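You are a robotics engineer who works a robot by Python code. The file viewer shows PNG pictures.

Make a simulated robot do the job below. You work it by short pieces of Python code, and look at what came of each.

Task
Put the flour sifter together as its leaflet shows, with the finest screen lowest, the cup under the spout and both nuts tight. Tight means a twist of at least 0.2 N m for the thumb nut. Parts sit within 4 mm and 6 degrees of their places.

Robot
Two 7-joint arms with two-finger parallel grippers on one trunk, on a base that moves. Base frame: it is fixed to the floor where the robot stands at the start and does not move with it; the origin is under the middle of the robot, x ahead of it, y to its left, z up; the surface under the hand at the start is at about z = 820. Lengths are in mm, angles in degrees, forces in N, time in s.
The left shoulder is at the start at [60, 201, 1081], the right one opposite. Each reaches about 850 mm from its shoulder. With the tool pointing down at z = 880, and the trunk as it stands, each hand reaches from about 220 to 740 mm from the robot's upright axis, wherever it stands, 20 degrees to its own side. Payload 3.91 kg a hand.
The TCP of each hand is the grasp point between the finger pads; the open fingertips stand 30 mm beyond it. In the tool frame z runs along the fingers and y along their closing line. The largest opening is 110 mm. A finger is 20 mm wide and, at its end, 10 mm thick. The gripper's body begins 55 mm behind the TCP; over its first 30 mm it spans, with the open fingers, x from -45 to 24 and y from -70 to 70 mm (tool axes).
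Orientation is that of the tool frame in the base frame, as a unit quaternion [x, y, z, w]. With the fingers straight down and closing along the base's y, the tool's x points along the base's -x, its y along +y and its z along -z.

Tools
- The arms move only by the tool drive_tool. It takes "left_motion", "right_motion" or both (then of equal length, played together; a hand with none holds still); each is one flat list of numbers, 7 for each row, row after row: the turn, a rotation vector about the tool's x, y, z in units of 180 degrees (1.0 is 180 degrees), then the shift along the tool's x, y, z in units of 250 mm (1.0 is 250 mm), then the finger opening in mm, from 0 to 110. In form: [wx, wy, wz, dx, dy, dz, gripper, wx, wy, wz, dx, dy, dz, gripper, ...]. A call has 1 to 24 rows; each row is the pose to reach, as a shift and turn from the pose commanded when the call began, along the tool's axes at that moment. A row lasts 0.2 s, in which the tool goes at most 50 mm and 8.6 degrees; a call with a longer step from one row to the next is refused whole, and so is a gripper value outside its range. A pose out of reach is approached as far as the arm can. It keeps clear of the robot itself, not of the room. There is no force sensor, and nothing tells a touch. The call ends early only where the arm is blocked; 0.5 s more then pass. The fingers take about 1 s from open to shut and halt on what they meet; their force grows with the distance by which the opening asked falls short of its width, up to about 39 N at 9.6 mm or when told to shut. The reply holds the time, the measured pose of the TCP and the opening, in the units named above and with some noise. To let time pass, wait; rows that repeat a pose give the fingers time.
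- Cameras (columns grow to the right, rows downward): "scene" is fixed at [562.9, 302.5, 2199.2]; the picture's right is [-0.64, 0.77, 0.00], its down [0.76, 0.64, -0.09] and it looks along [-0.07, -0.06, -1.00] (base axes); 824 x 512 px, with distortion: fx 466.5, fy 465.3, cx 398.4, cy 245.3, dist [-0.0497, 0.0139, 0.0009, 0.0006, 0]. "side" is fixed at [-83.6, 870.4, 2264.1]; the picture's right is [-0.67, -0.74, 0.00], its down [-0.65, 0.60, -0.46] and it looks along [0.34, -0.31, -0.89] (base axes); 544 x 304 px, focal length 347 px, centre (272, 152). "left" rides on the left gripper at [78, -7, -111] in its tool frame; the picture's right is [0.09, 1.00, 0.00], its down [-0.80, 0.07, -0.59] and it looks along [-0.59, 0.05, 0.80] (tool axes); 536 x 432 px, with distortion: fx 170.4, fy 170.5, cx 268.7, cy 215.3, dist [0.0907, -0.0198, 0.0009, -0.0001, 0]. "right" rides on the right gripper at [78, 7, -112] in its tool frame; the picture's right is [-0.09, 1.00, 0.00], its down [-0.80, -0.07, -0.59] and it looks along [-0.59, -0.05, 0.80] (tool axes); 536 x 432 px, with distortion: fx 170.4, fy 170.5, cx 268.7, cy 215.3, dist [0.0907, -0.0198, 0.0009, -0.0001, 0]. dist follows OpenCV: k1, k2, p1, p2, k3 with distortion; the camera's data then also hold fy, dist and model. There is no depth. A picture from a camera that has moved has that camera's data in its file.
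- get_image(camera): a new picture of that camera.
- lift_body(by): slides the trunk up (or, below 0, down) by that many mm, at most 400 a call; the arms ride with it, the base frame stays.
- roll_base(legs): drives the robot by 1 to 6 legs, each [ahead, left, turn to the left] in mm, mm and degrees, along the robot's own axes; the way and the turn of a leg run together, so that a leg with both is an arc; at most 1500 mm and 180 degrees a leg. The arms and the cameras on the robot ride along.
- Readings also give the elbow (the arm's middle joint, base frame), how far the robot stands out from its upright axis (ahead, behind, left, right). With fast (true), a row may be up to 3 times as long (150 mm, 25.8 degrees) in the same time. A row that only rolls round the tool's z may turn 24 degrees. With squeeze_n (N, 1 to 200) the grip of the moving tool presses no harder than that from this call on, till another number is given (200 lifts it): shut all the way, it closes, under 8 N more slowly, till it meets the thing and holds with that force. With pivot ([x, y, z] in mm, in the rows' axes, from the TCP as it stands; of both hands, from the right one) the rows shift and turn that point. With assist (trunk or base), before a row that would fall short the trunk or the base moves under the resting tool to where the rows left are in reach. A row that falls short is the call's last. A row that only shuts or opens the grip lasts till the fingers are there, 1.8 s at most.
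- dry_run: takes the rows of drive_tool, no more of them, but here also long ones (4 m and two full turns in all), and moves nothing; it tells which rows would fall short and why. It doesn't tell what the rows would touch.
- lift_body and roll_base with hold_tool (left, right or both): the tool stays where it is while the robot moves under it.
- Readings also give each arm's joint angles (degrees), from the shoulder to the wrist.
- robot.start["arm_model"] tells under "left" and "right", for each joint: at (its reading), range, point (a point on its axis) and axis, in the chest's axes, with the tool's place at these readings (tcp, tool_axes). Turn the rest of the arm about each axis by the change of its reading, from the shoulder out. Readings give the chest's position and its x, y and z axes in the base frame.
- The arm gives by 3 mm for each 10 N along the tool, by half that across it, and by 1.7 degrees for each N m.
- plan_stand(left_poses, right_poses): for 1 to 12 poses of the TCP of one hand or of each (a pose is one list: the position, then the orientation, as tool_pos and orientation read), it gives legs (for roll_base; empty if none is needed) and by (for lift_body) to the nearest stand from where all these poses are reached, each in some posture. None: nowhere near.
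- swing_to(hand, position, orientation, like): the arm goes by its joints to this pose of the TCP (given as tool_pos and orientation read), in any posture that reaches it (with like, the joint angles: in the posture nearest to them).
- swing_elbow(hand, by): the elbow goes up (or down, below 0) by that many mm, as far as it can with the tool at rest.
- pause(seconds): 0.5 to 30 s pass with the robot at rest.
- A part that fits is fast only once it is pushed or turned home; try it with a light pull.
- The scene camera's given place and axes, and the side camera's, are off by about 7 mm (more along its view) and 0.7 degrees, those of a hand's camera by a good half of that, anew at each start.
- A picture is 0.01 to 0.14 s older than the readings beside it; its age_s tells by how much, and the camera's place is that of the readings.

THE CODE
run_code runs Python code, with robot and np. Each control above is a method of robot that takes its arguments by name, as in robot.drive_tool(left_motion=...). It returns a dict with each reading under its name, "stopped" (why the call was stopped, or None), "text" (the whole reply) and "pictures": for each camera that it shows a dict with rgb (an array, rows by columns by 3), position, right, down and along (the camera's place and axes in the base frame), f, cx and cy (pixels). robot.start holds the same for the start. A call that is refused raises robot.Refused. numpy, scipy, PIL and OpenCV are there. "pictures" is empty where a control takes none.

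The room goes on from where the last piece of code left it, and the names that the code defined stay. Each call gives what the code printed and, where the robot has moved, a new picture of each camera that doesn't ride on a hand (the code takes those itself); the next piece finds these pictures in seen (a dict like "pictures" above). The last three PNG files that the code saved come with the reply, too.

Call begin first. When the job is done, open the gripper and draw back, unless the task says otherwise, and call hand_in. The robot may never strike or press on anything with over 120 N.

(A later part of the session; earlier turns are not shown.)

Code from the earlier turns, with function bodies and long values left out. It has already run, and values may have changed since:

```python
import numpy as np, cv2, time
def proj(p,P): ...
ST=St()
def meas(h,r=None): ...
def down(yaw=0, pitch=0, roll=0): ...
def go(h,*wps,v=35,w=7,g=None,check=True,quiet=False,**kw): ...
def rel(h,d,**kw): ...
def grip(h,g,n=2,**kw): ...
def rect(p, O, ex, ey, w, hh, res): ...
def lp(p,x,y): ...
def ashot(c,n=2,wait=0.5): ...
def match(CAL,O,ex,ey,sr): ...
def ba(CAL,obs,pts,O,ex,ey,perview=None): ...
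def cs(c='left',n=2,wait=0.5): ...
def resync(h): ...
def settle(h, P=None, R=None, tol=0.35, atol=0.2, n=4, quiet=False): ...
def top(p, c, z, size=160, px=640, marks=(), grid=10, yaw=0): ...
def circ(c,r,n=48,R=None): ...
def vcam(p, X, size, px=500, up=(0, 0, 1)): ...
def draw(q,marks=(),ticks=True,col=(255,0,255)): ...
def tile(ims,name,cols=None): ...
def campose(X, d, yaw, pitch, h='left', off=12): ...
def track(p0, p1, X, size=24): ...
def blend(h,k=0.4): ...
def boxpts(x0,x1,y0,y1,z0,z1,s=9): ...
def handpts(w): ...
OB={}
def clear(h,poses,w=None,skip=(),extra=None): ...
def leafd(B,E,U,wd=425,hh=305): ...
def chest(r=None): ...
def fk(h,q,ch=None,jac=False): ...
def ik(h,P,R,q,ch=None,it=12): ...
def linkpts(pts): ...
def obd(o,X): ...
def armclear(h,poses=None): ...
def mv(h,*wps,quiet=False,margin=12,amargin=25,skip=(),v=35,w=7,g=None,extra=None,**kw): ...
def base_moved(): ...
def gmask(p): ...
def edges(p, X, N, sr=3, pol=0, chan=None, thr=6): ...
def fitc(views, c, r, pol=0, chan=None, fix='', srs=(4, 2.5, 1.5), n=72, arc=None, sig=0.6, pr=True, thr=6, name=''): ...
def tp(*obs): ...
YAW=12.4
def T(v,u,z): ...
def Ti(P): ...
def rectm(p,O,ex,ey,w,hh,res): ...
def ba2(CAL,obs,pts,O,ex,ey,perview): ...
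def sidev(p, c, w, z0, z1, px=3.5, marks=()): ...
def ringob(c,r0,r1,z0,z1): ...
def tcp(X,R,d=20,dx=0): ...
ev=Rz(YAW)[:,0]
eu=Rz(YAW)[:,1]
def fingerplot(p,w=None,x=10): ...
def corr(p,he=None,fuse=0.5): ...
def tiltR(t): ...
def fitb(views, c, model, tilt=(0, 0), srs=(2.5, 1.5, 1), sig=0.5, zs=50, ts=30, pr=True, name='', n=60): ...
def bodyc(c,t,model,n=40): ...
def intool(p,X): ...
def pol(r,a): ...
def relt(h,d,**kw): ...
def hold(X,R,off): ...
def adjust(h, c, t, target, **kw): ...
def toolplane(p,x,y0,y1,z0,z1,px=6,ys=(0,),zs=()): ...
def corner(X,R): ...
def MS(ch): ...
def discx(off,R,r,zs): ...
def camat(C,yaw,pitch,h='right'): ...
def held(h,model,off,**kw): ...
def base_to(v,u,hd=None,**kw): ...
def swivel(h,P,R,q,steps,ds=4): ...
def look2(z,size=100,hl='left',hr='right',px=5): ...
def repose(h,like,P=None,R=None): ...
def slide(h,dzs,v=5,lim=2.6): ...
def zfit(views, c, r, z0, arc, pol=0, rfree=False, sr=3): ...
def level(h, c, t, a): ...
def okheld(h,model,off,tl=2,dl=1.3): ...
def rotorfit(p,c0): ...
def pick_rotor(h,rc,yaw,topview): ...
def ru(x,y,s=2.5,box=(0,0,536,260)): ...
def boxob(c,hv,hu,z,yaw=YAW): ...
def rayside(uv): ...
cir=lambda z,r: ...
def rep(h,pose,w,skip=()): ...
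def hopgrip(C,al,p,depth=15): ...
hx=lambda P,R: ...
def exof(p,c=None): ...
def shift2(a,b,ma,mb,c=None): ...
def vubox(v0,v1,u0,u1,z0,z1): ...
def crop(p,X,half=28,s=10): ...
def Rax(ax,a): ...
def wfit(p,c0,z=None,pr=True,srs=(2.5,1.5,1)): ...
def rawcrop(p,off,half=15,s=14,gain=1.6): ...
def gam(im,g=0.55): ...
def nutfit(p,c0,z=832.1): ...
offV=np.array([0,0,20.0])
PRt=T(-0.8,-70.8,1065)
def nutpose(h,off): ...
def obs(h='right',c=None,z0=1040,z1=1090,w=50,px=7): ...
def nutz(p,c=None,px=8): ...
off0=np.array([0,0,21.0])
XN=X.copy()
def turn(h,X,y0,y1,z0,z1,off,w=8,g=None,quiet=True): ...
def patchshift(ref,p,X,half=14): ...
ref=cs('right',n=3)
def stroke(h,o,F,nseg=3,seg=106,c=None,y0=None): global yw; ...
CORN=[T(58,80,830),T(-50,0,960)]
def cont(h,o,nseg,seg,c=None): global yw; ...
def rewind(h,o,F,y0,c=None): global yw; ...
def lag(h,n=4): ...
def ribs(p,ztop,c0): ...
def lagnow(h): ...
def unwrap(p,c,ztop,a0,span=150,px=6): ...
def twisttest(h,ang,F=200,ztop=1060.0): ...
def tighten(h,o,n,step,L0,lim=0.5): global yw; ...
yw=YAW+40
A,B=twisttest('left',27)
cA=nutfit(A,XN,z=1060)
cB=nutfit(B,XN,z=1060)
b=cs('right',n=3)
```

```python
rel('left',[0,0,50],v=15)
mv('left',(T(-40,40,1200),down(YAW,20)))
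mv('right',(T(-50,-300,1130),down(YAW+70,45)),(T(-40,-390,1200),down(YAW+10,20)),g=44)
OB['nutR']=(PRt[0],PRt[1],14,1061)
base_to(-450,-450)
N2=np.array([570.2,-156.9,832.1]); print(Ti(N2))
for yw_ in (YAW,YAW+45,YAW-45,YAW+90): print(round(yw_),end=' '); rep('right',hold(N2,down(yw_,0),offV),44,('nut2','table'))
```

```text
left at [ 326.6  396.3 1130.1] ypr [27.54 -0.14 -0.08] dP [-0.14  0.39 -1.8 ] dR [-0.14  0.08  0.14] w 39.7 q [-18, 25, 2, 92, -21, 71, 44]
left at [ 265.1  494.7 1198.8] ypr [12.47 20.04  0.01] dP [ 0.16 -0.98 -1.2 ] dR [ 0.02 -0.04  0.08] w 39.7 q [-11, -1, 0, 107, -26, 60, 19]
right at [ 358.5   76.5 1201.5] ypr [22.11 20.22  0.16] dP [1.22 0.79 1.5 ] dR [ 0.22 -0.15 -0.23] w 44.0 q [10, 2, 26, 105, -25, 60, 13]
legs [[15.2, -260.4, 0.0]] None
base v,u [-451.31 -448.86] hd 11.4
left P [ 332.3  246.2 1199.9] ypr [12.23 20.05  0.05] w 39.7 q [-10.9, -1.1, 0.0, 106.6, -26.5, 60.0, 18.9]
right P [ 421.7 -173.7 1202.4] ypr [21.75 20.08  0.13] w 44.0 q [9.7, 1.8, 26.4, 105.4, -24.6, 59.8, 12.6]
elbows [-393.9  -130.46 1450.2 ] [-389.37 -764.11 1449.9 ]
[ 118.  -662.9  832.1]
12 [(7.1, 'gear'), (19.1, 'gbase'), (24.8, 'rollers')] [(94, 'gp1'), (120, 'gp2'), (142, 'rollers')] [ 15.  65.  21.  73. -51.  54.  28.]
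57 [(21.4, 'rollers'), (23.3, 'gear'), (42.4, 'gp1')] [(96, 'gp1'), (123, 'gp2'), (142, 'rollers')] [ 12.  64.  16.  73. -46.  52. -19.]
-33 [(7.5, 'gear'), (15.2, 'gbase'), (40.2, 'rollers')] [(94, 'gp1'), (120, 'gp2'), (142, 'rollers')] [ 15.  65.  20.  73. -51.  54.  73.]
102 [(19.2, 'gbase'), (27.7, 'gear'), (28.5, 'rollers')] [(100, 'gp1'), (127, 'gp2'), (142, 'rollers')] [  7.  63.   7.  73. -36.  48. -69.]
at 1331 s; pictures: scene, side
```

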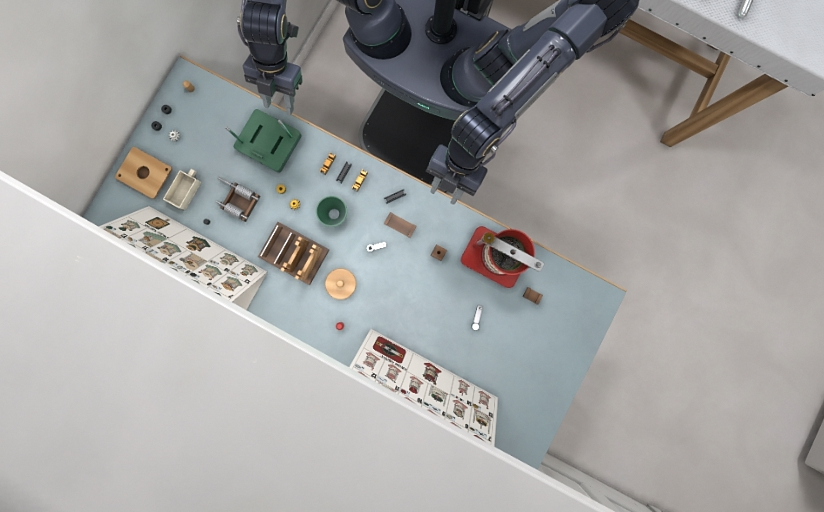

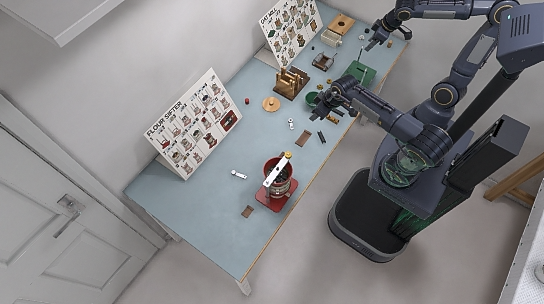

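```python
Rv2=down(80,0)
mv('right',hold(N2+[0,0,220],down(50,5),offV),hold(N2+[0,0,55],Rv2,offV))
a=cs('right',n=3); c=nutfit(a,N2); print(Ti(c),intool(a,c))
tile([a['rgb'],top(a,c,832,150,432,yaw=YAW,marks=[c])],'a')
```

```text
right at [ 569.6 -158.6  906. ] ypr [80.02 -0.15 -0.18] dP [-0.6 -1.7 -1.1] dR [-0.18 -0.15  0.02] w 44.0 q [14, 58, 21, 76, -47, 58, -41]
[ 118.35 -661.89  832.1 ] [-3.74 -1.04 74.48]
at 1335 s; pictures: scene, side, a.png
```

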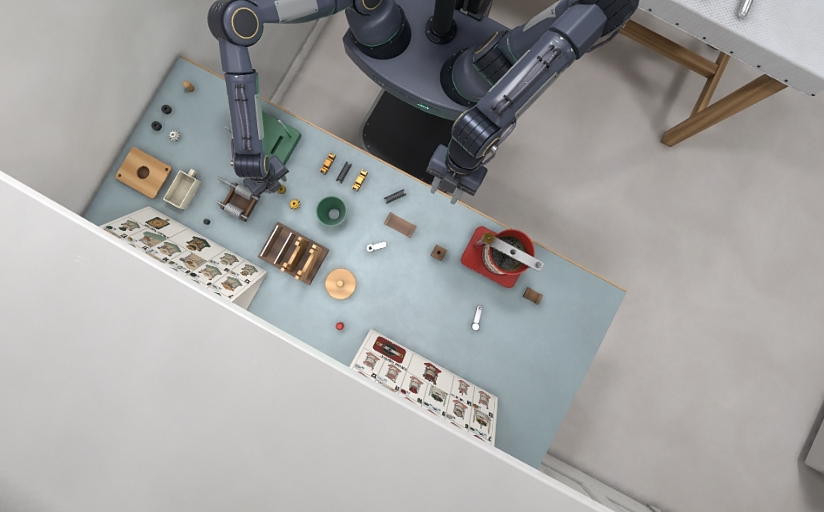

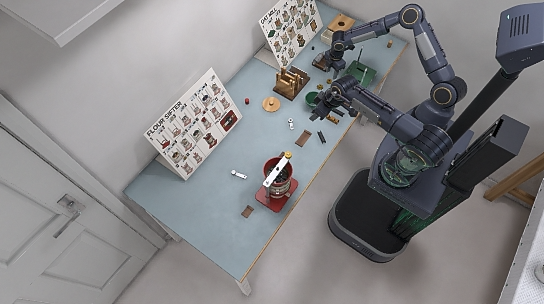

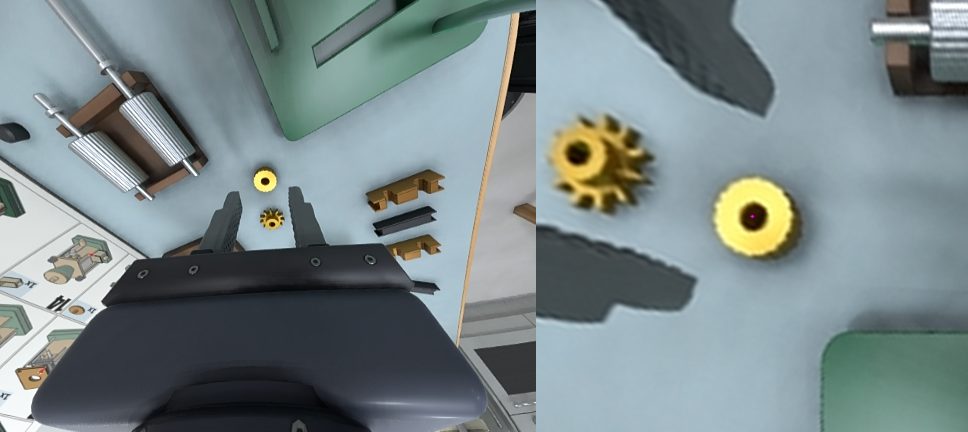

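```python
P,R=a['tool']; d=(c-P)*[1,1,0]
rel('right',d*0.8+[0,0,-40],v=10)
a=cs('right',n=3); c=nutfit(a,c); print(Ti(c),intool(a,c)); P,R=a['tool']; d=(c-P)*[1,1,0]
Pn=ST.cmd['right'][0]+d; Pn[2]=852.5
go('right',(Pn,Rv2),v=4)
a=cs('right',n=3); c=nutfit(a,c); print(Ti(c),intool(a,c))
grip('right',0,n=1,squeeze_n=25)
rel('right',[0,0,40],v=8)
a1=cs('right',n=3); P1,R1=a1['tool']; c1=nutfit(a1,P1,z=P1[2]-20.4); offV2=intool(a1,c1); print(offV2)
tile([top(a,c,832.1,50,400,yaw=80,marks=[c]),top(a1,c1,c1[2],50,400,yaw=80,marks=[c1])],'a')
OB.pop('nut2',None)
mv('right',(np.array([Pn[0],Pn[1],1100.]),Rv2),(T(20,-600,1180),down(YAW+20,0)),skip=(),margin=10)
```

```text
right at [ 572.9 -154.6  866.6] ypr [80.02 -0.24 -0.1 ] dP [ 1.52  0.45 -0.06] dR [-0.18 -0.    0.01] w 44.0 q [14, 63, 20, 74, -49, 54, -41]
[ 118.38 -660.89  832.1 ] [-0.01  1.35 34.52]
right at [ 571.8 -155.3  852.9] ypr [80.02 -0.31 -0.19] dP [ 1.72 -0.38  0.4 ] dR [-0.34 -0.13  0.02] w 44.0 q [14, 64, 19, 74, -49, 53, -40]
[ 118.75 -661.4   832.1 ] [-0.2   0.3  21.18]
right at [ 571.8 -155.1  852.8] ypr [80.18  0.1  -0.24] dP [ 1.72 -0.18  0.3 ] dR [ 0.06 -0.25  0.18] w 26.1 q [14, 64, 19, 74, -49, 53, -40]
right at [ 571.1 -154.3  893.2] ypr [80.18 -0.06 -0.25] dP [1.02 0.62 0.7 ] dR [-0.1  -0.24  0.18] w 26.1 q [14, 60, 22, 75, -48, 57, -40]
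[-0.3  -0.08 20.4 ]
right at [ 462.  -115.6 1181.2] ypr [32.52 -0.22  0.06] dP [1.03 0.91 1.2 ] dR [-0.06  0.22  0.12] w 26.1 q [-3, 26, 23, 82, -28, 84, 9]
at 1345 s; pictures: scene, side, a.png
```

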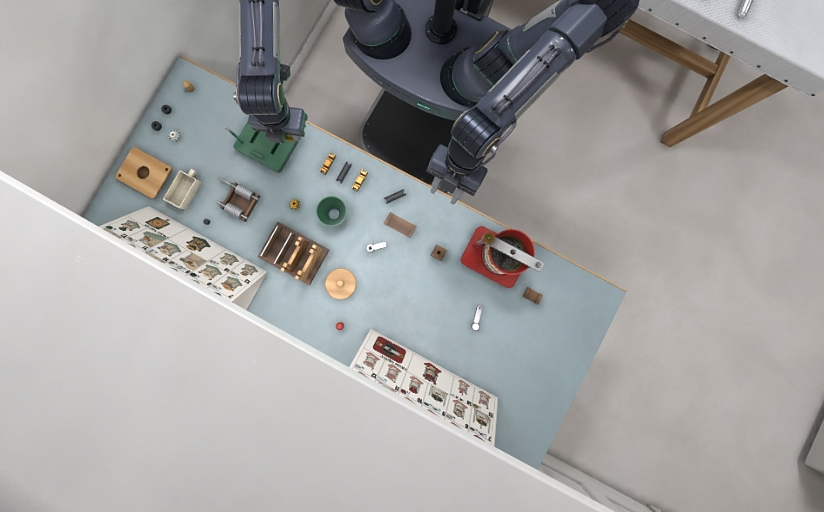

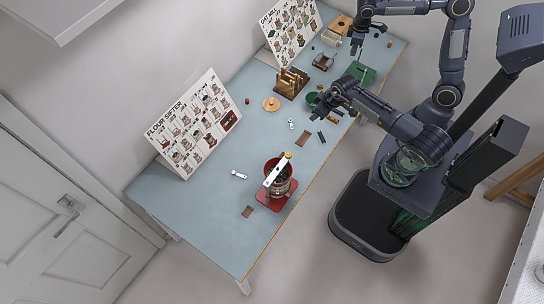

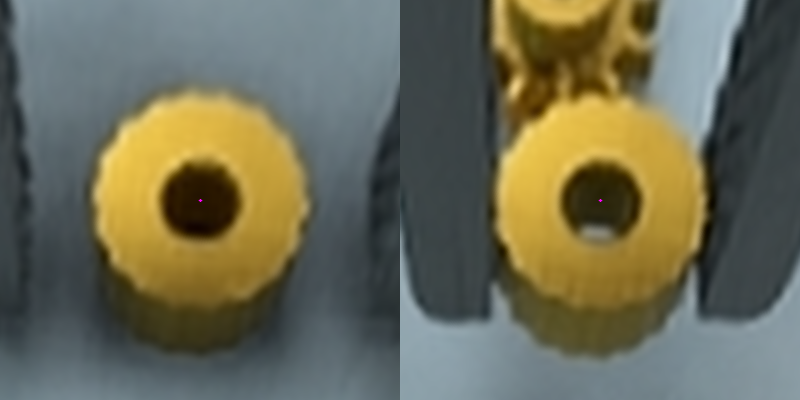

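```python
base_to(-460,180)
PLt=T(-0.2,70.0,1065)
mv('right',(T(0,70,1150),down(YAW,0)),margin=8)
mv('right',(T(0,70,1108),down(YAW,0)),margin=8)
mv('left',(T(-40,340,1130),down(YAW-80,45)),g=110)
mv('left',camat(T(-40,305,1072),YAW-82,62,'left'))
a=cs('right',n=3); b=cs('left',wait=0,n=3)
tile([top(a,PLt,1046.6,60,480,yaw=YAW),sidev(b,PLt,60,1045,1105,8)],'a'); 
P1,R1=a['tool']; c1=nutfit(a,P1,z=P1[2]-20.4); print(Ti(c1),Ti(a['position']))
```

```text
legs [[-19.7, 628.6, 0.0]] None
base v,u [-462.94  179.09] hd 11.3
left P [ 191.5  855.7 1199.6] ypr [12.23 20.05  0.05] w 39.7 q [-10.9, -1.2, 0.1, 106.7, -26.5, 60.0, 18.9]
right P [ 320.9  494.3 1180.5] ypr [32.52 -0.22  0.06] w 26.1 q [-2.6, 26.0, 23.3, 82.3, -28.4, 83.6, 9.0]
elbows [-396.58  496.75 1451.2 ] [-256.68 -124.28 1421.9 ]
right at [ 297.6  533.1 1150.8] ypr [12.63 -0.    0.  ] dP [ 0.03 -0.47  0.8 ] dR [-0.    0.    0.23] w 26.1 q [-9, 28, 20, 88, -28, 77, 35]
right at [ 296.   531.6 1109.6] ypr [12.63 -0.    0.  ] dP [-1.57 -1.97  1.6 ] dR [0.   0.   0.23] w 26.1 q [-8, 30, 18, 93, -29, 70, 36]
left at [ 199.2  789.4 1129.5] ypr [-67.52  45.06  -0.32] dP [-1.32  0.72 -0.5 ] dR [-0.14  0.19 -0.15] w 109.7 q [0, 11, -11, 110, 32, 60, -108]
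left at [ 261.6  630.8 1090. ] ypr [-69.27  62.1   -0.31] dP [0.07 0.05 1.24] dR [-0.14  0.1   0.06] w 109.7 q [-2, 30, 4, 113, 65, 42, -129]
[  -0.07   68.32 1089.25] [ -81.65   80.62 1219.42]
at 1358 s; pictures: scene, side, a.png
```

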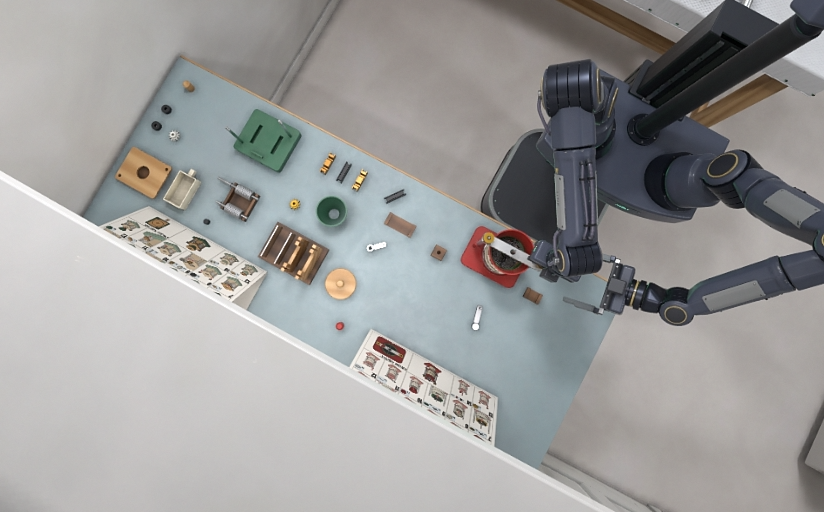

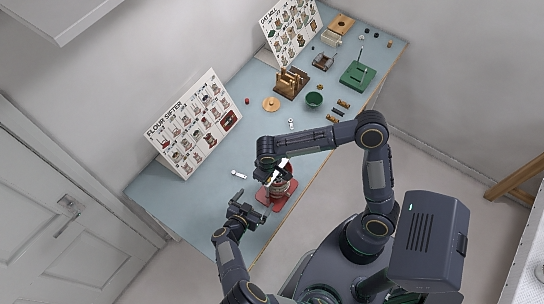

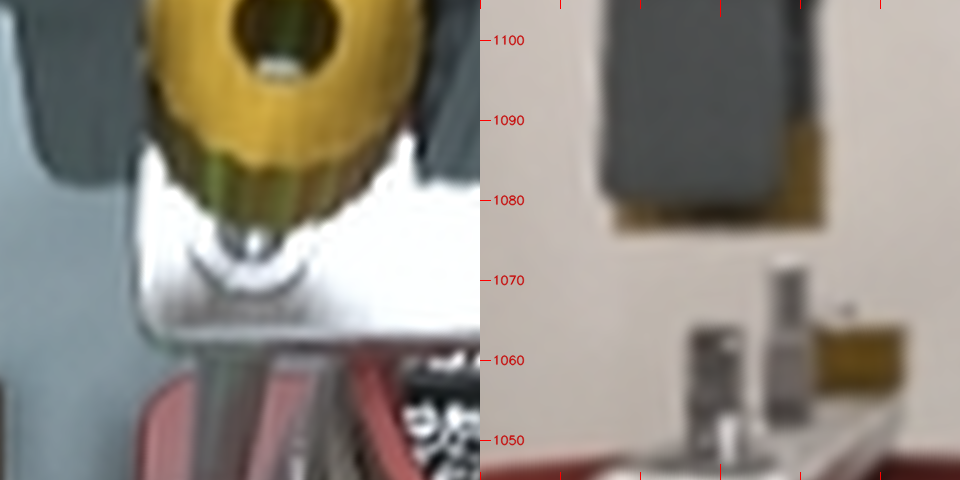

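```python
off0=np.array([0,0,21.0]); offV2=np.array([-0.3,0,21.0])
XN=nutpose('right',offV2)+0.5*ev+0.3*eu
turn('right',XN,YAW,YAW+160,XN[2],XN[2]-6,offV2); yw=YAW+160; XN[2]-=6
b=cs('left',n=3); a=cs('right',n=2,wait=0); print(np.array(nutz(b,PLt)),XN[2])
P1,R1=a['tool']; c1=nutfit(a,P1,z=P1[2]-20.4); print(Ti(c1))
tile([top(a,PLt,1046.6,60,480,yaw=YAW),sidev(b,PLt,60,1045,1105,8)],'a')
```

```text
right at [ 300.   534.6 1101.6] ypr [171.98   0.01  -0.11] dP [ 2.04  1.39 -1.04] dR [ 0.11 -0.01 -0.42] w 26.1 q [12, 38, 49, 93, -46, 79, -111]
[1081.38 1068.38] 1081.6399999999999
[   1.52   69.   1080.67]
at 1364 s; pictures: scene, side, a.png
```

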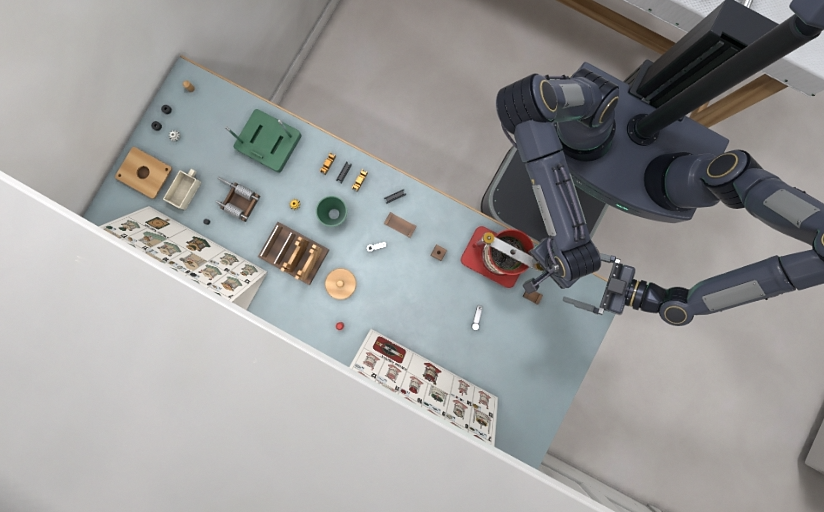

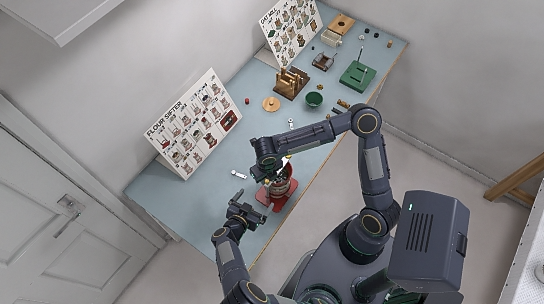

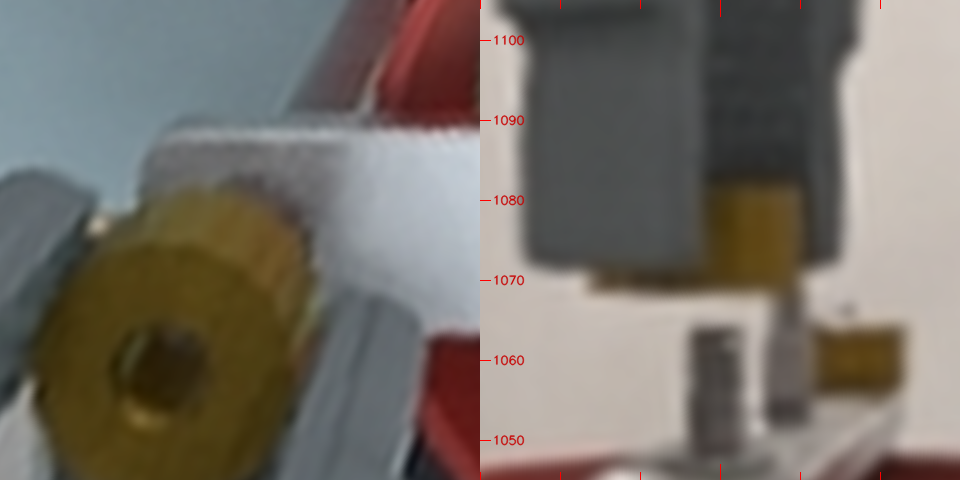

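```python
def nutx(p,c,z,px=8):
    d=np.array([c[0],c[1],0])-np.array(p['position'])*[1,1,0]; d/=np.linalg.norm(d); ex=np.array([d[1],-d[0],0])
    O=np.array([c[0],c[1],z+0.6])-ex*20; im=rect(p,O,ex,np.array([0,0,-1.]),40-1e-6,1.2,1/px).astype(float)
    y=((im[...,0]+im[...,1])/2-im[...,2]).mean(0)/im.mean((0,2)); k=np.where(y>0.5*(np.percentile(y,60)+np.percentile(y,10)))[0]
    return (k.min()+k.max()+1)/2/px-20,(k.max()+1-k.min())/px
def studx(p,c,z=1056,px=8):
    d=np.array([c[0],c[1],0])-np.array(p['position'])*[1,1,0]; d/=np.linalg.norm(d); ex=np.array([d[1],-d[0],0])
    O=np.array([c[0],c[1],z+3])-ex*5; im=rect(p,O,ex,np.array([0,0,-1.]),9.5-1e-6,6,1/px).astype(float).mean((0,2)); k=np.where(im<(im.max()+np.median(im))/2)[0]
    return (k.min()+k.max()+1)/2/px-5
LOG=[]
for y1 in (172.4,132.4,92.4,52.4,12.4,-27.6,-67.6,-107.6):
    if y1!=yw: turn('right',XN,yw,y1,XN[2],XN[2],offV2); yw=y1
    b=cs('left',n=2); zt,zb=nutz(b,PLt); x,w_=nutx(b,PLt,zb+1.3); e=meas('right')[0]-ST.cmd['right'][0]
    LOG.append((yw,x-studx(b,PLt),w_,zb,e@ev,e@eu))
print(np.round(LOG,2))
```

```text
right at [ 299.8  534.8 1101.4] ypr [131.95  -0.     0.  ] dP [ 1.94  1.78 -1.24] dR [ 0.    0.   -0.45] w 26.1 q [8, 35, 42, 93, -41, 76, -74]
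right at [ 298.8  533.7 1101.1] ypr [92.19 -0.   -0.16] dP [ 1.13  0.75 -1.54] dR [ 0.   -0.16 -0.21] w 26.1 q [2, 33, 33, 93, -37, 73, -38]
right at [ 297.6  534.4 1101.4] ypr [52.1 -0.   0. ] dP [ 0.13  1.39 -1.24] dR [ 0.   0.  -0.3] w 26.1 q [-2, 32, 27, 93, -34, 71, 0]
right at [ 298.   534.  1101.7] ypr [12.17 -0.    0.  ] dP [ 0.64  0.82 -0.94] dR [ 0.    0.   -0.23] w 26.1 q [-8, 30, 18, 93, -29, 70, 37]
right at [ 298.3  534.2 1101.9] ypr [-27.91  -0.03   0.11] dP [ 0.91  0.82 -0.74] dR [ 0.11 -0.03 -0.31] w 26.1 q [-14, 30, 9, 93, -25, 68, 73]
right at [ 298.5  533.6 1100.9] ypr [-67.98   0.06   0.32] dP [ 0.96  0.08 -1.74] dR [ 0.06 -0.32 -0.38] w 26.1 q [-20, 29, 2, 93, -22, 66, 111]
right at [ 298.4  534.6 1102. ] ypr [-107.57   -0.07   -0.09] dP [ 0.65  1.07 -0.64] dR [0.09 0.07 0.03] w 26.1 q [-26, 30, -7, 93, -17, 66, 147]
[[ 172.4    -2.19   25.25 1068.38    2.39    0.9 ]
 [ 132.4    -1.94   23.75 1068.25    2.25    1.22]
 [  92.4    -2.88   23.   1069.12    1.55   -0.08]
 [  52.4    -2.25   26.   1069.      0.63    0.88]
 [  12.4     2.62   35.5  1055.5     1.24    0.36]
 [ -27.6    -1.5    24.5  1068.75    0.6     1.32]
 [ -67.6    -2.12   24.   1068.12    0.81   -0.3 ]
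 [-107.6    -2.75   24.88 1068.38    1.34    1.21]]
at 1377 s; pictures: scene, side
```

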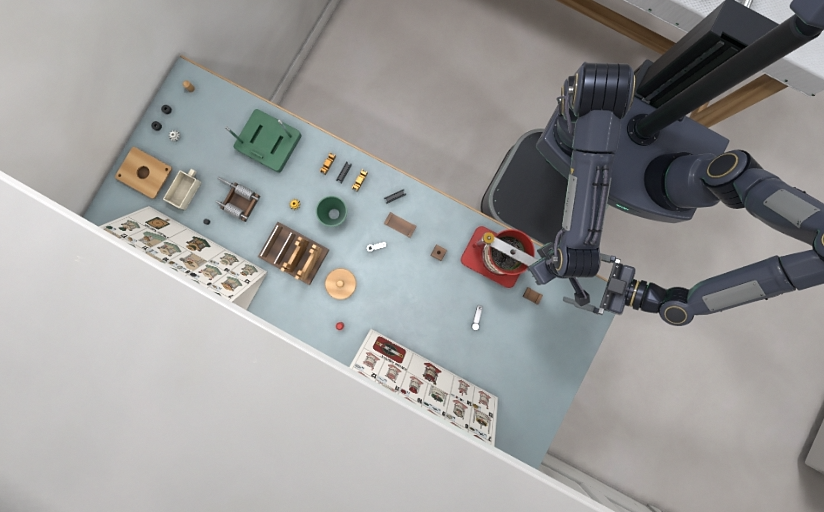

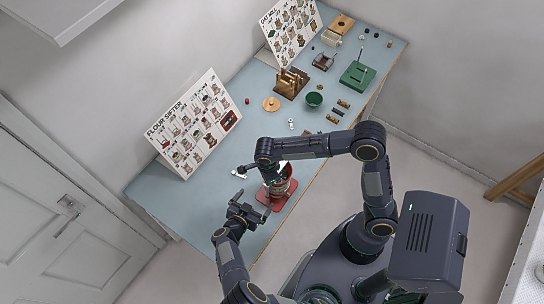

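```python
XN=XN-2.2*ev
turn('right',XN,yw,YAW,XN[2],XN[2]+4,offV2); yw=YAW; XN[2]+=4
a=cs('right',n=3); b=cs('left',wait=0,n=3)
P1,R1=a['tool']; c1=nutfit(a,P1,z=P1[2]-20.4); print(Ti(c1),Ti(a['position']))
tile([top(a,PLt,1046.6,60,480,yaw=YAW),sidev(b,PLt,60,1045,1105,8)],'a')
```

```text
right at [ 297.1  534.1 1105.4] ypr [12.05 -0.13 -0.1 ] dP [ 1.88  1.39 -1.24] dR [-0.13  0.1  -0.35] w 26.1 q [-8, 30, 18, 93, -29, 70, 37]
[  -1.31   70.44 1085.05] [ -82.26   83.78 1215.47]
at 1382 s; pictures: scene, side, a.png
```

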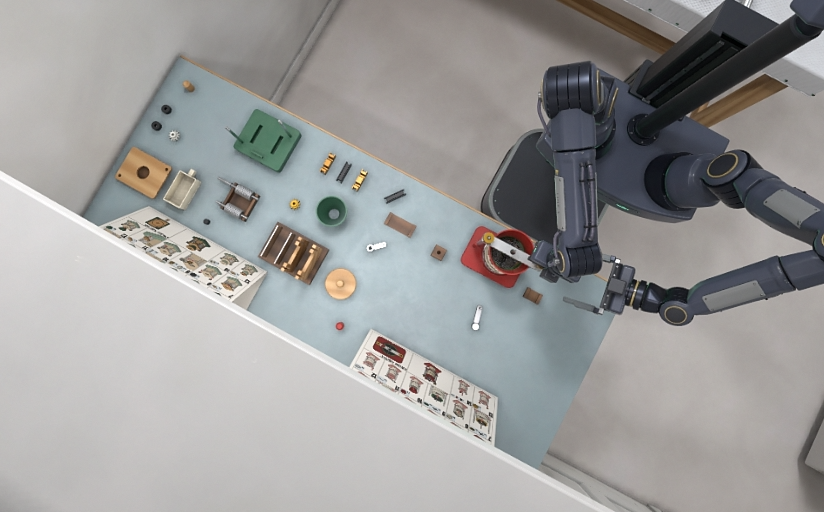

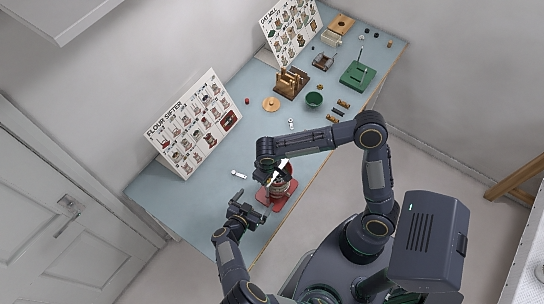

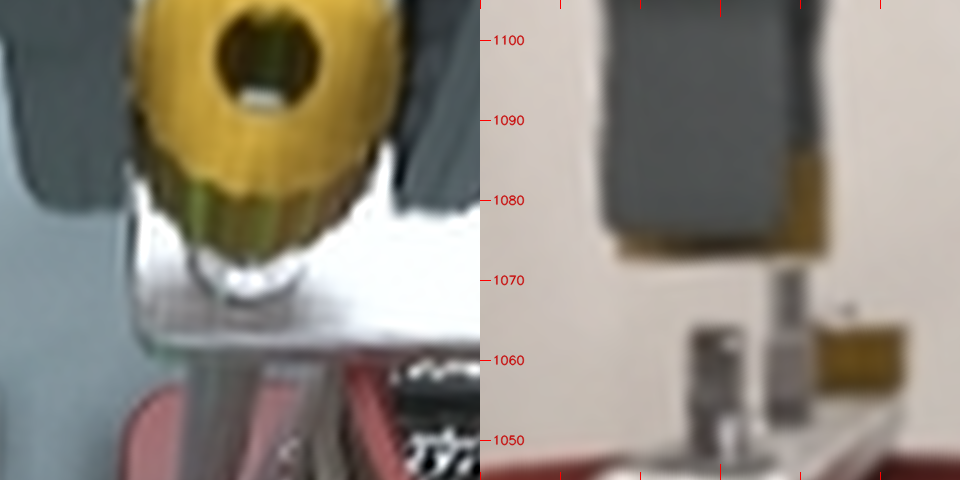

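```python
rel('right',0.7*ev-0.7*eu+[0,0,-6],v=2)
ims=[obs('left',PLt)]
for dz in (-3,-2,-3,-3,-2,-1.5,-1,-1):
    rel('right',[0,0,dz],v=1.2,quiet=True); X=nutpose('right',offV2); b=cs('left'); zt=nutz(b,PLt); print(round(X[2],1),np.array(zt),round(zt[0]-X[2],2),round(meas('right')[0][2]-ST.cmd['right'][0][2],1))
    if zt[0]-X[2]>1.2: break
ims.append(obs('left',PLt)); tile(ims,'a')
```

```text
right at [ 297.3  533.9 1100.7] ypr [11.93 -0.13 -0.1 ] dP [1.25 1.72 0.06] dR [-0.13  0.1  -0.47] w 26.1 q [-8, 30, 18, 94, -29, 69, 37]
1076.6 [1076.5  1055.88] -0.14 -0.8
1074.6 [1064.75 1055.75] -9.89 0.2
1071.6 [1064.25 1055.5 ] -7.39 -0.4
1068.6 [1064.12 1055.62] -4.52 -0.4
1066.6 [1064.25 1055.5 ] -2.39 -0.3
1065.1 [1064.38 1055.38] -0.76 -0.6
1064.1 [1064.25 1055.38] 0.11 0.4
1063.1 [1064.12 1055.5 ] 0.98 1.4
at 1394 s; pictures: scene, side, a.png
```

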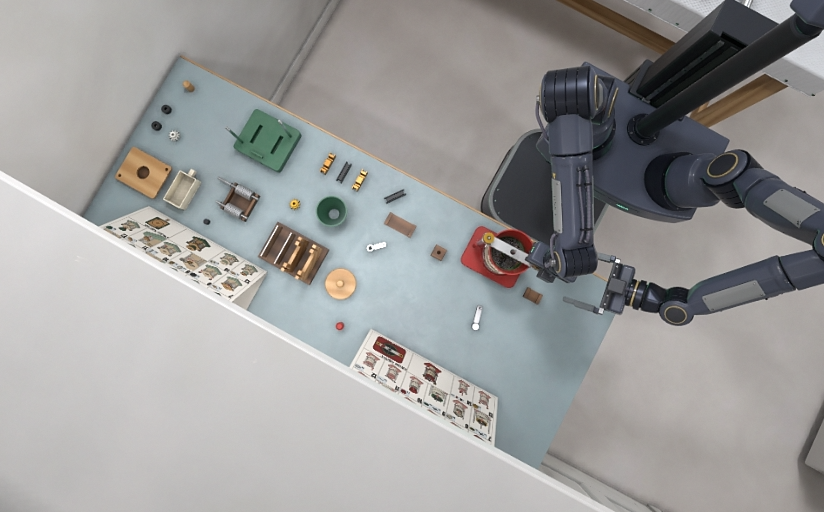

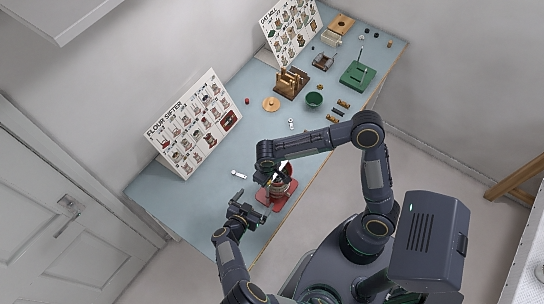

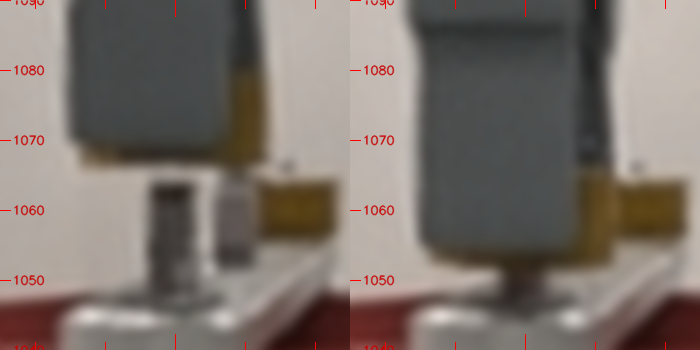

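```python
def nutz(p,c=None,px=8):
    c=PRt if c is None else c
    d=np.array([c[0],c[1],0])-np.array(p['position'])*[1,1,0]; d/=np.linalg.norm(d); ex=np.array([d[1],-d[0],0])
    O=np.array([c[0],c[1],1075.])-ex*12; im=rect(p,O,ex,np.array([0,0,-1.]),23.5-1e-6,31-1e-6,1/px).astype(float)
    y=(im[...,0]+im[...,1])/2-im[...,2]; y=np.where(im[...,0]>1.7*im[...,1],0,y)
    best=np.clip(y,0,None).sum(0); best=np.convolve(best,np.ones(16),'same'); j=best.argmax()
    pr=y[:,max(j-7,0):j+7].mean(1); lo=np.percentile(pr,20); hi=np.percentile(pr,90); k=np.where(pr>(lo+hi)/2)[0]
    return round(1075-k.min()/px,2),round(1075-(k.max()+1)/px,2)
ref=cs('left',n=3); CORN=[T(58,-80,830),T(-50,0,960),T(0,70,905)]; print([proj(ref,np.atleast_2d(X))[0] for X in CORN])
XN=nutpose('right',offV2); XN[2]+=0.4
turn('right',XN,yw,yw-120,XN[2],XN[2]-0.2,offV2); yw-=120
b=cs('left'); print(np.array(nutz(b,PLt)),np.array([patchshift(ref,b,X) for X in CORN]).ravel())
XN[2]=1064.6
rewind('right','left',12,YAW+170,PLt); i1=cont('right','left',3,100,PLt)
rewind('right','left',12,YAW+170,PLt); i2=cont('right','left',3,100,PLt)
tile(i1+i2,'a',3)
```

```text
[array([293.23,  69.09]), array([235.39, 116.06]), array([279.16,  47.05])]
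right at [ 297.5  533.2 1084.7] ypr [-107.57   -0.02    0.16] dP [1.07 0.67 0.36] dR [-0.02 -0.16  0.03] w 25.2 q [-26, 30, -8, 95, -17, 63, 147]
[1064.88 1051.38] [-0.2  0.2  0.   0.2 -0.2  0. ]
right at [ 296.   533.9 1084.1] ypr [-107.57    0.07    0.09] dP [-0.43  1.37 -0.24] dR [-0.09 -0.07  0.03] w 40.4 q [-26, 30, -8, 95, -17, 62, 147]
right at [ 294.7  533.  1083.9] ypr [-177.71   -0.23   -0.22] dP [-1.64  0.76 -1.7 ] dR [ 0.23 -0.22 -0.11] w 40.4 q [14, 40, 51, 95, -48, 77, -119]
free [1064.75 1051.12]
right at [ 294.3  532.9 1083.8] ypr [-177.82    0.12    0.11] dP [-2.04  0.66 -1.8 ] dR [-0.12  0.11 -0.22] w 26.2 q [14, 40, 51, 95, -48, 77, -119]
right at [ 296.3  534.5 1085.4] ypr [81.81 -0.15 -0.17] dP [-0.04  2.26  0.15] dR [-0.17 -0.15 -0.59] w 26.2 q [1, 33, 30, 95, -37, 70, -27]
    82 1064.25 [1063.62 1050.88] [-0.2  0.2  0.   0.2 -0.2  0. ]
right at [ 297.3  531.5 1084.3] ypr [-18.19   0.51  -0.27] dP [ 0.96 -0.74 -0.61] dR [-0.41 -0.4  -0.59] w 26.2 q [-13, 31, 10, 95, -27, 65, 65]
    -18 1063.91 [1064.  1050.5] [0.  0.  0.  0.2 0.  0. ]
right at [ 296.1  531.7 1084. ] ypr [-117.84    0.06    0.1 ] dP [-0.24 -0.54 -0.56] dR [-0.1  -0.06 -0.24] w 26.2 q [-27, 30, -9, 95, -16, 62, 157]
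    -118 1063.56 [1063.75 1050.  ] [ 0.   0.   0.   0.2 -0.2  0. ]
right at [ 296.4  532.9 1084.2] ypr [-117.74    0.06    0.1 ] dP [ 0.06  0.66 -0.36] dR [-0.1  -0.06 -0.14] w 40.3 q [-27, 30, -9, 95, -16, 62, 156]
right at [ 296.7  532.7 1084. ] ypr [-177.94    0.11   -0.12] dP [ 0.36  0.46 -0.56] dR [ 0.11  0.12 -0.34] w 40.3 q [14, 40, 50, 95, -48, 77, -119]
free [1063.75 1050.  ]
right at [ 296.   532.9 1084.5] ypr [-178.05   -0.11    0.35] dP [-0.34  0.66 -0.06] dR [-0.34 -0.12 -0.45] w 26.2 q [13, 40, 50, 95, -48, 77, -119]
right at [ 297.   532.9 1084.3] ypr [82.13  0.01 -0.16] dP [0.66 0.66 0.09] dR [-0.01 -0.16 -0.27] w 26.2 q [2, 34, 32, 95, -38, 70, -26]
    82 1063.21 [1062.75 1049.88] [ 0.   0.   0.   0.2 -0.2  0. ]
right at [ 296.   532.5 1084. ] ypr [-17.95   0.11   0.02] dP [-0.34  0.26  0.14] dR [-0.02 -0.11 -0.35] w 26.1 q [-12, 31, 12, 95, -27, 65, 65]
    -18 1062.86 [1062.88 1049.5 ] [0.  0.  0.  0.2 0.  0. ]
right at [ 296.3  532.7 1083.6] ypr [-118.25    0.04   -0.16] dP [-0.04  0.46  0.08] dR [ 0.04  0.16 -0.65] w 26.0 q [-27, 31, -9, 95, -16, 62, 157]
    -118 1062.52 [1062.88 1048.88] [ 0.   0.   0.   0.   0.  -0.2]
at 1444 s; pictures: scene, side, a.png
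```

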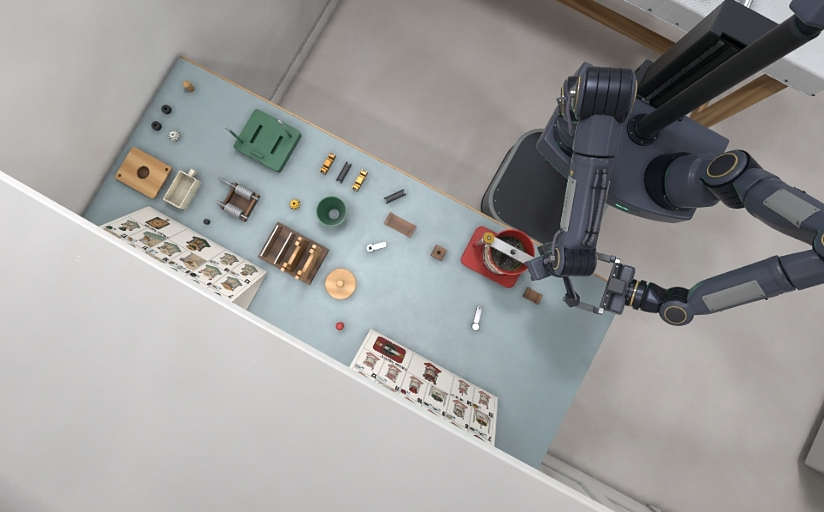

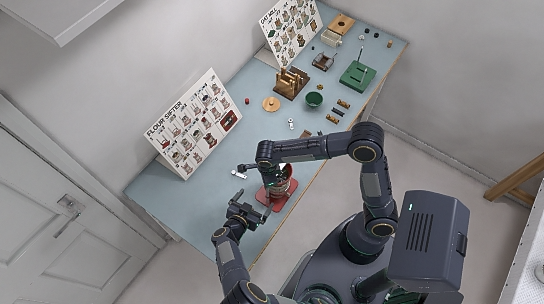

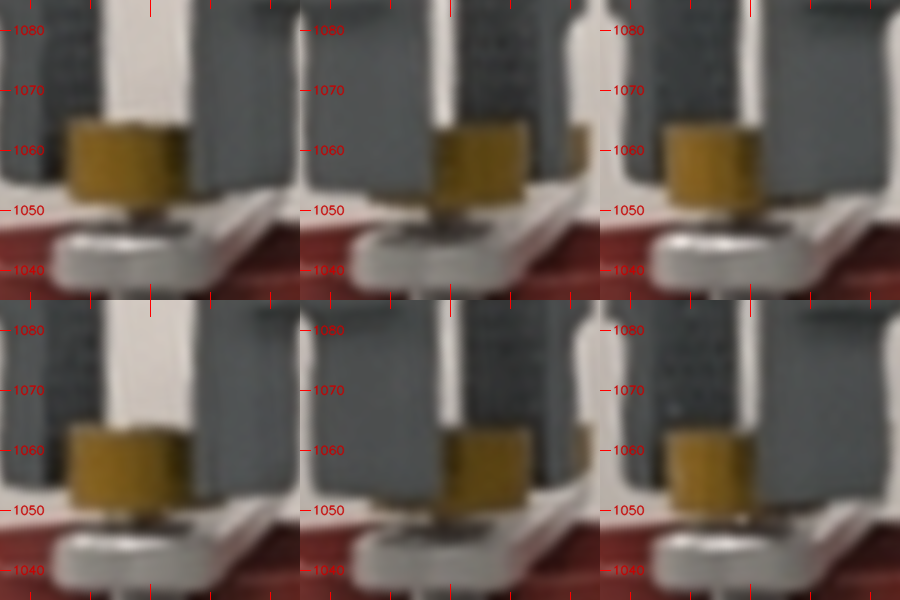

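```python
ii=[]
for k in range(3):
    XN[2]=max(XN[2],1061.3)
    rewind('right','left',14,YAW+170,PLt); ii+=cont('right','left',3,100,PLt)
tile(ii,'a',3)
```

```text
right at [ 295.4  533.9 1082.2] ypr [-117.74    0.22    0.14] dP [-0.94  1.66 -1.32] dR [-0.26 -0.02 -0.14] w 39.8 q [-27, 31, -9, 95, -16, 62, 157]
right at [ 297.2  532.9 1083.6] ypr [-177.71   -0.      0.  ] dP [0.86 0.66 0.08] dR [ 0.    0.   -0.11] w 39.8 q [14, 40, 50, 95, -48, 77, -119]
free [1062.75 1048.88]
right at [ 297.1  532.4 1083.8] ypr [-177.94    0.23    0.11] dP [0.76 0.16 0.28] dR [-0.12  0.23 -0.34] w 25.6 q [14, 40, 50, 95, -48, 77, -119]
right at [ 297.1  532.5 1083.5] ypr [82.13 -0.16 -0.01] dP [0.76 0.26 0.33] dR [-0.16  0.01 -0.27] w 25.6 q [2, 34, 32, 95, -38, 70, -27]
    82 1062.17 [1061.75 1048.62] [0. 0. 0. 0. 0. 0.]
right at [ 297.5  532.  1081.9] ypr [-18.06   0.39  -0.29] dP [ 1.16 -0.24 -0.92] dR [-0.39 -0.29 -0.46] w 25.6 q [-12, 31, 12, 95, -27, 65, 66]
    -18 1061.82 [1061.88 1048.12] [0.  0.  0.  0.2 0.  0. ]
right at [ 297.4  532.1 1081.5] ypr [-117.9     0.22    0.14] dP [ 1.06 -0.14 -0.98] dR [-0.26 -0.02 -0.3 ] w 25.6 q [-27, 31, -9, 95, -16, 62, 157]
    -118 1061.48 [1061.62 1047.62] [-0.2  0.   0.   0.  -0.2 -0.2]
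right at [ 295.3  533.4 1081.9] ypr [-117.74    0.28    0.24] dP [-1.04  1.16 -0.58] dR [-0.35 -0.08 -0.14] w 40.0 q [-27, 31, -9, 95, -16, 62, 157]
right at [ 294.6  532.7 1081.7] ypr [-177.82   -0.12   -0.23] dP [-1.74  0.46 -0.78] dR [ 0.23 -0.11 -0.22] w 40.0 q [15, 40, 52, 95, -49, 77, -119]
free [1061.25 1047.62]
right at [ 294.7  532.5 1081.6] ypr [-177.71    0.11   -0.  ] dP [-1.64  0.26 -0.88] dR [-0.    0.11 -0.11] w 26.0 q [15, 40, 51, 95, -49, 77, -119]
right at [ 297.2  532.7 1081.9] ypr [82.13  0.08  0.09] dP [ 0.86  0.46 -0.23] dR [ 0.09  0.08 -0.27] w 25.6 q [2, 34, 31, 95, -37, 70, -27]
    82 1061.13 [1060.75 1047.5 ] [-0.2  0.2  0.   0.2 -0.2  0. ]
right at [ 297.3  533.7 1082. ] ypr [-18.19   0.23   0.04] dP [0.96 1.46 0.22] dR [-0.04 -0.23 -0.59] w 26.2 q [-12, 31, 11, 95, -27, 65, 65]
    -18 1060.78 [1059.75 1046.38] [ 0.   0.   0.   0.2 -0.2 -0.2]
right at [ 296.3  532.6 1082.2] ypr [-117.64    0.08    0.35] dP [-0.04  0.36  0.77] dR [-0.23 -0.28 -0.04] w 25.7 q [-27, 31, -10, 95, -16, 62, 156]
    -118 1060.43 [1060.38 1046.5 ] [-0.2  0.2  0.   0.2 -0.2  0. ]
right at [ 295.6  532.3 1082.2] ypr [-117.74    0.18    0.29] dP [-0.74  0.06  0.77] dR [-0.29 -0.18 -0.14] w 40.1 q [-27, 31, -10, 95, -16, 62, 156]
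right at [ 297.3  533.6 1081.9] ypr [-177.71   -0.11    0.  ] dP [ 0.96  1.36 -0.4 ] dR [ 0.   -0.11 -0.11] w 40.1 q [14, 40, 51, 95, -49, 77, -119]
free [1060.   1046.12]
right at [ 296.7  533.4 1082.2] ypr [-177.71    0.      0.11] dP [ 0.36  1.16 -0.1 ] dR [-0.11 -0.   -0.11] w 25.8 q [14, 40, 51, 95, -49, 78, -119]
right at [ 296.1  532.7 1081.8] ypr [82.13  0.17 -0.15] dP [-0.24  0.46 -0.15] dR [ 0.15 -0.17 -0.27] w 26.5 q [2, 34, 31, 95, -37, 69, -27]
    82 1060.95 [1059.38 1046.5 ] [-0.2  0.2  0.   0.2 -0.2  0. ]
right at [ 296.7  533.3 1081. ] ypr [-17.83   0.17  -0.32] dP [ 0.36  1.06 -0.61] dR [-0.36 -0.06 -0.23] w 26.2 q [-12, 31, 11, 95, -27, 65, 65]
    -18 1060.61 [1059.75 1045.75] [ 0.   0.   0.   0.   0.  -0.2]
right at [ 297.   533.3 1081.3] ypr [-117.74   -0.04    0.16] dP [0.66 1.06 0.04] dR [-0.04 -0.16 -0.14] w 25.8 q [-27, 31, -10, 95, -16, 62, 156]
    -118 1060.26 [1060.12 1046.25] [0. 0. 0. 0. 0. 0.]
at 1512 s; pictures: scene, side, a.png
```

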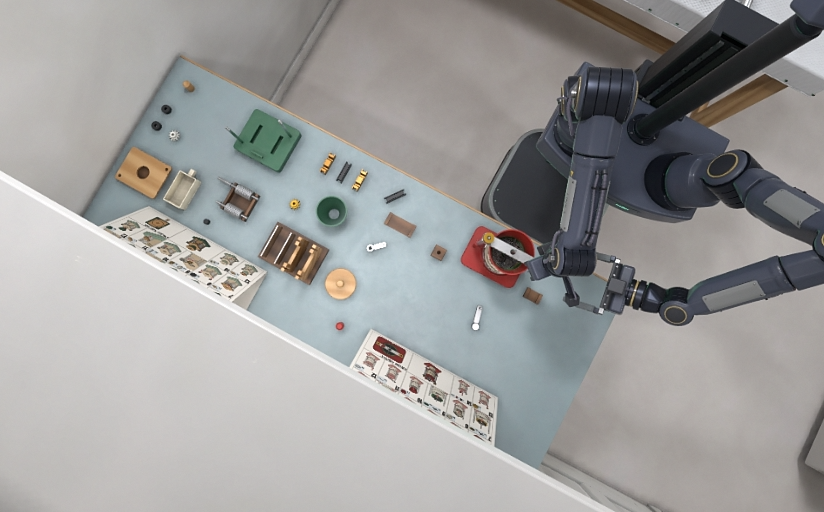

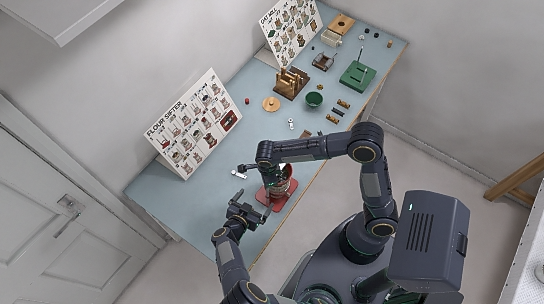

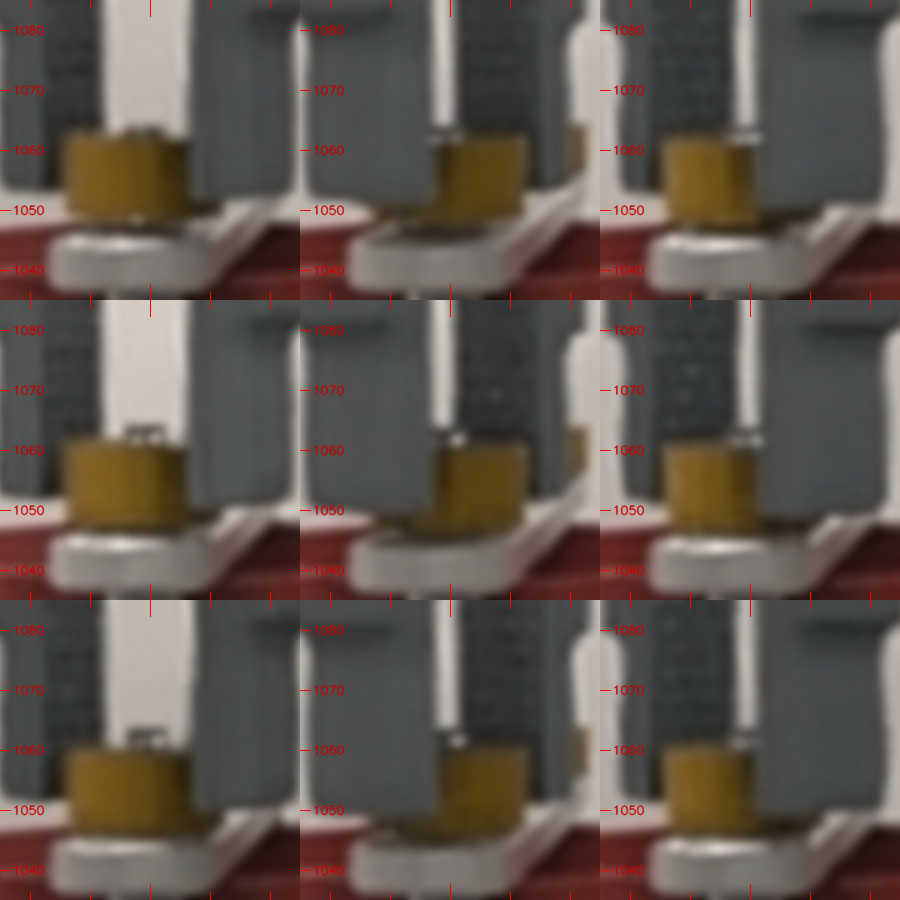

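```python
XN[2]=1060.7
grip('right',40,n=1); turn('right',XN,yw,YAW+130,XN[2],XN[2],off0); yw=YAW+130
def steps(h,o,n,step,L0,lim=0.55):
    global yw
    out=[]
    for k in range(n):
        go(h,hold(XN,down(yw-step,0),off0),w=8.4,quiet=True); yw-=step; l=lagnow(h); out.append((l-L0)/1.7)
        b=corr(ashot(o,1,0)); sh=np.array([patchshift(ref,b,X) for X in CORN])
        if np.abs(sh).max()>0.5: print('stand moved',sh.ravel()); break
        if len(out)>1 and min(out[-2:])>lim: break
    print(round(yw,1),np.round(out,2)); return np.array(out)
L0r=steps('right','left',6,5,0,9).mean()*1.7; print('L0',L0r)
grip('right',0,n=1,squeeze_n=200)
tq=steps('right','left',20,5,L0r)
print(np.array(nutz(cs('left',n=3),PLt)))
```

```text
right at [ 295.3  533.4 1080.7] ypr [-117.74    0.16    0.04] dP [-1.04  1.16 -0.56] dR [-0.16  0.04 -0.14] w 39.6 q [-27, 31, -10, 96, -16, 62, 156]
right at [ 297.1  533.  1082.2] ypr [142.08  -0.11   0.33] dP [0.76 0.76 0.5 ] dR [-0.33  0.11 -0.32] w 39.6 q [10, 37, 43, 95, -44, 74, -82]
112.4 [-0.21 -0.03 -0.07 -0.18 -0.29  0.02]
L0 -0.21431947305271673
right at [ 296.9  533.3 1080.5] ypr [112.43  -0.41  -0.  ] dP [ 0.56  1.06 -1.2 ] dR [-0.38 -0.16  0.03] w 25.8 q [6, 35, 37, 95, -41, 71, -55]
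12.4 [0.22 0.38 0.16 0.38 0.23 0.4  0.04 0.19 0.13 0.1  0.18 0.4  0.27 0.37 0.43 0.41 0.34 0.11 0.45 0.53]
[1061.25 1046.62]
at 1538 s; pictures: scene, side
```

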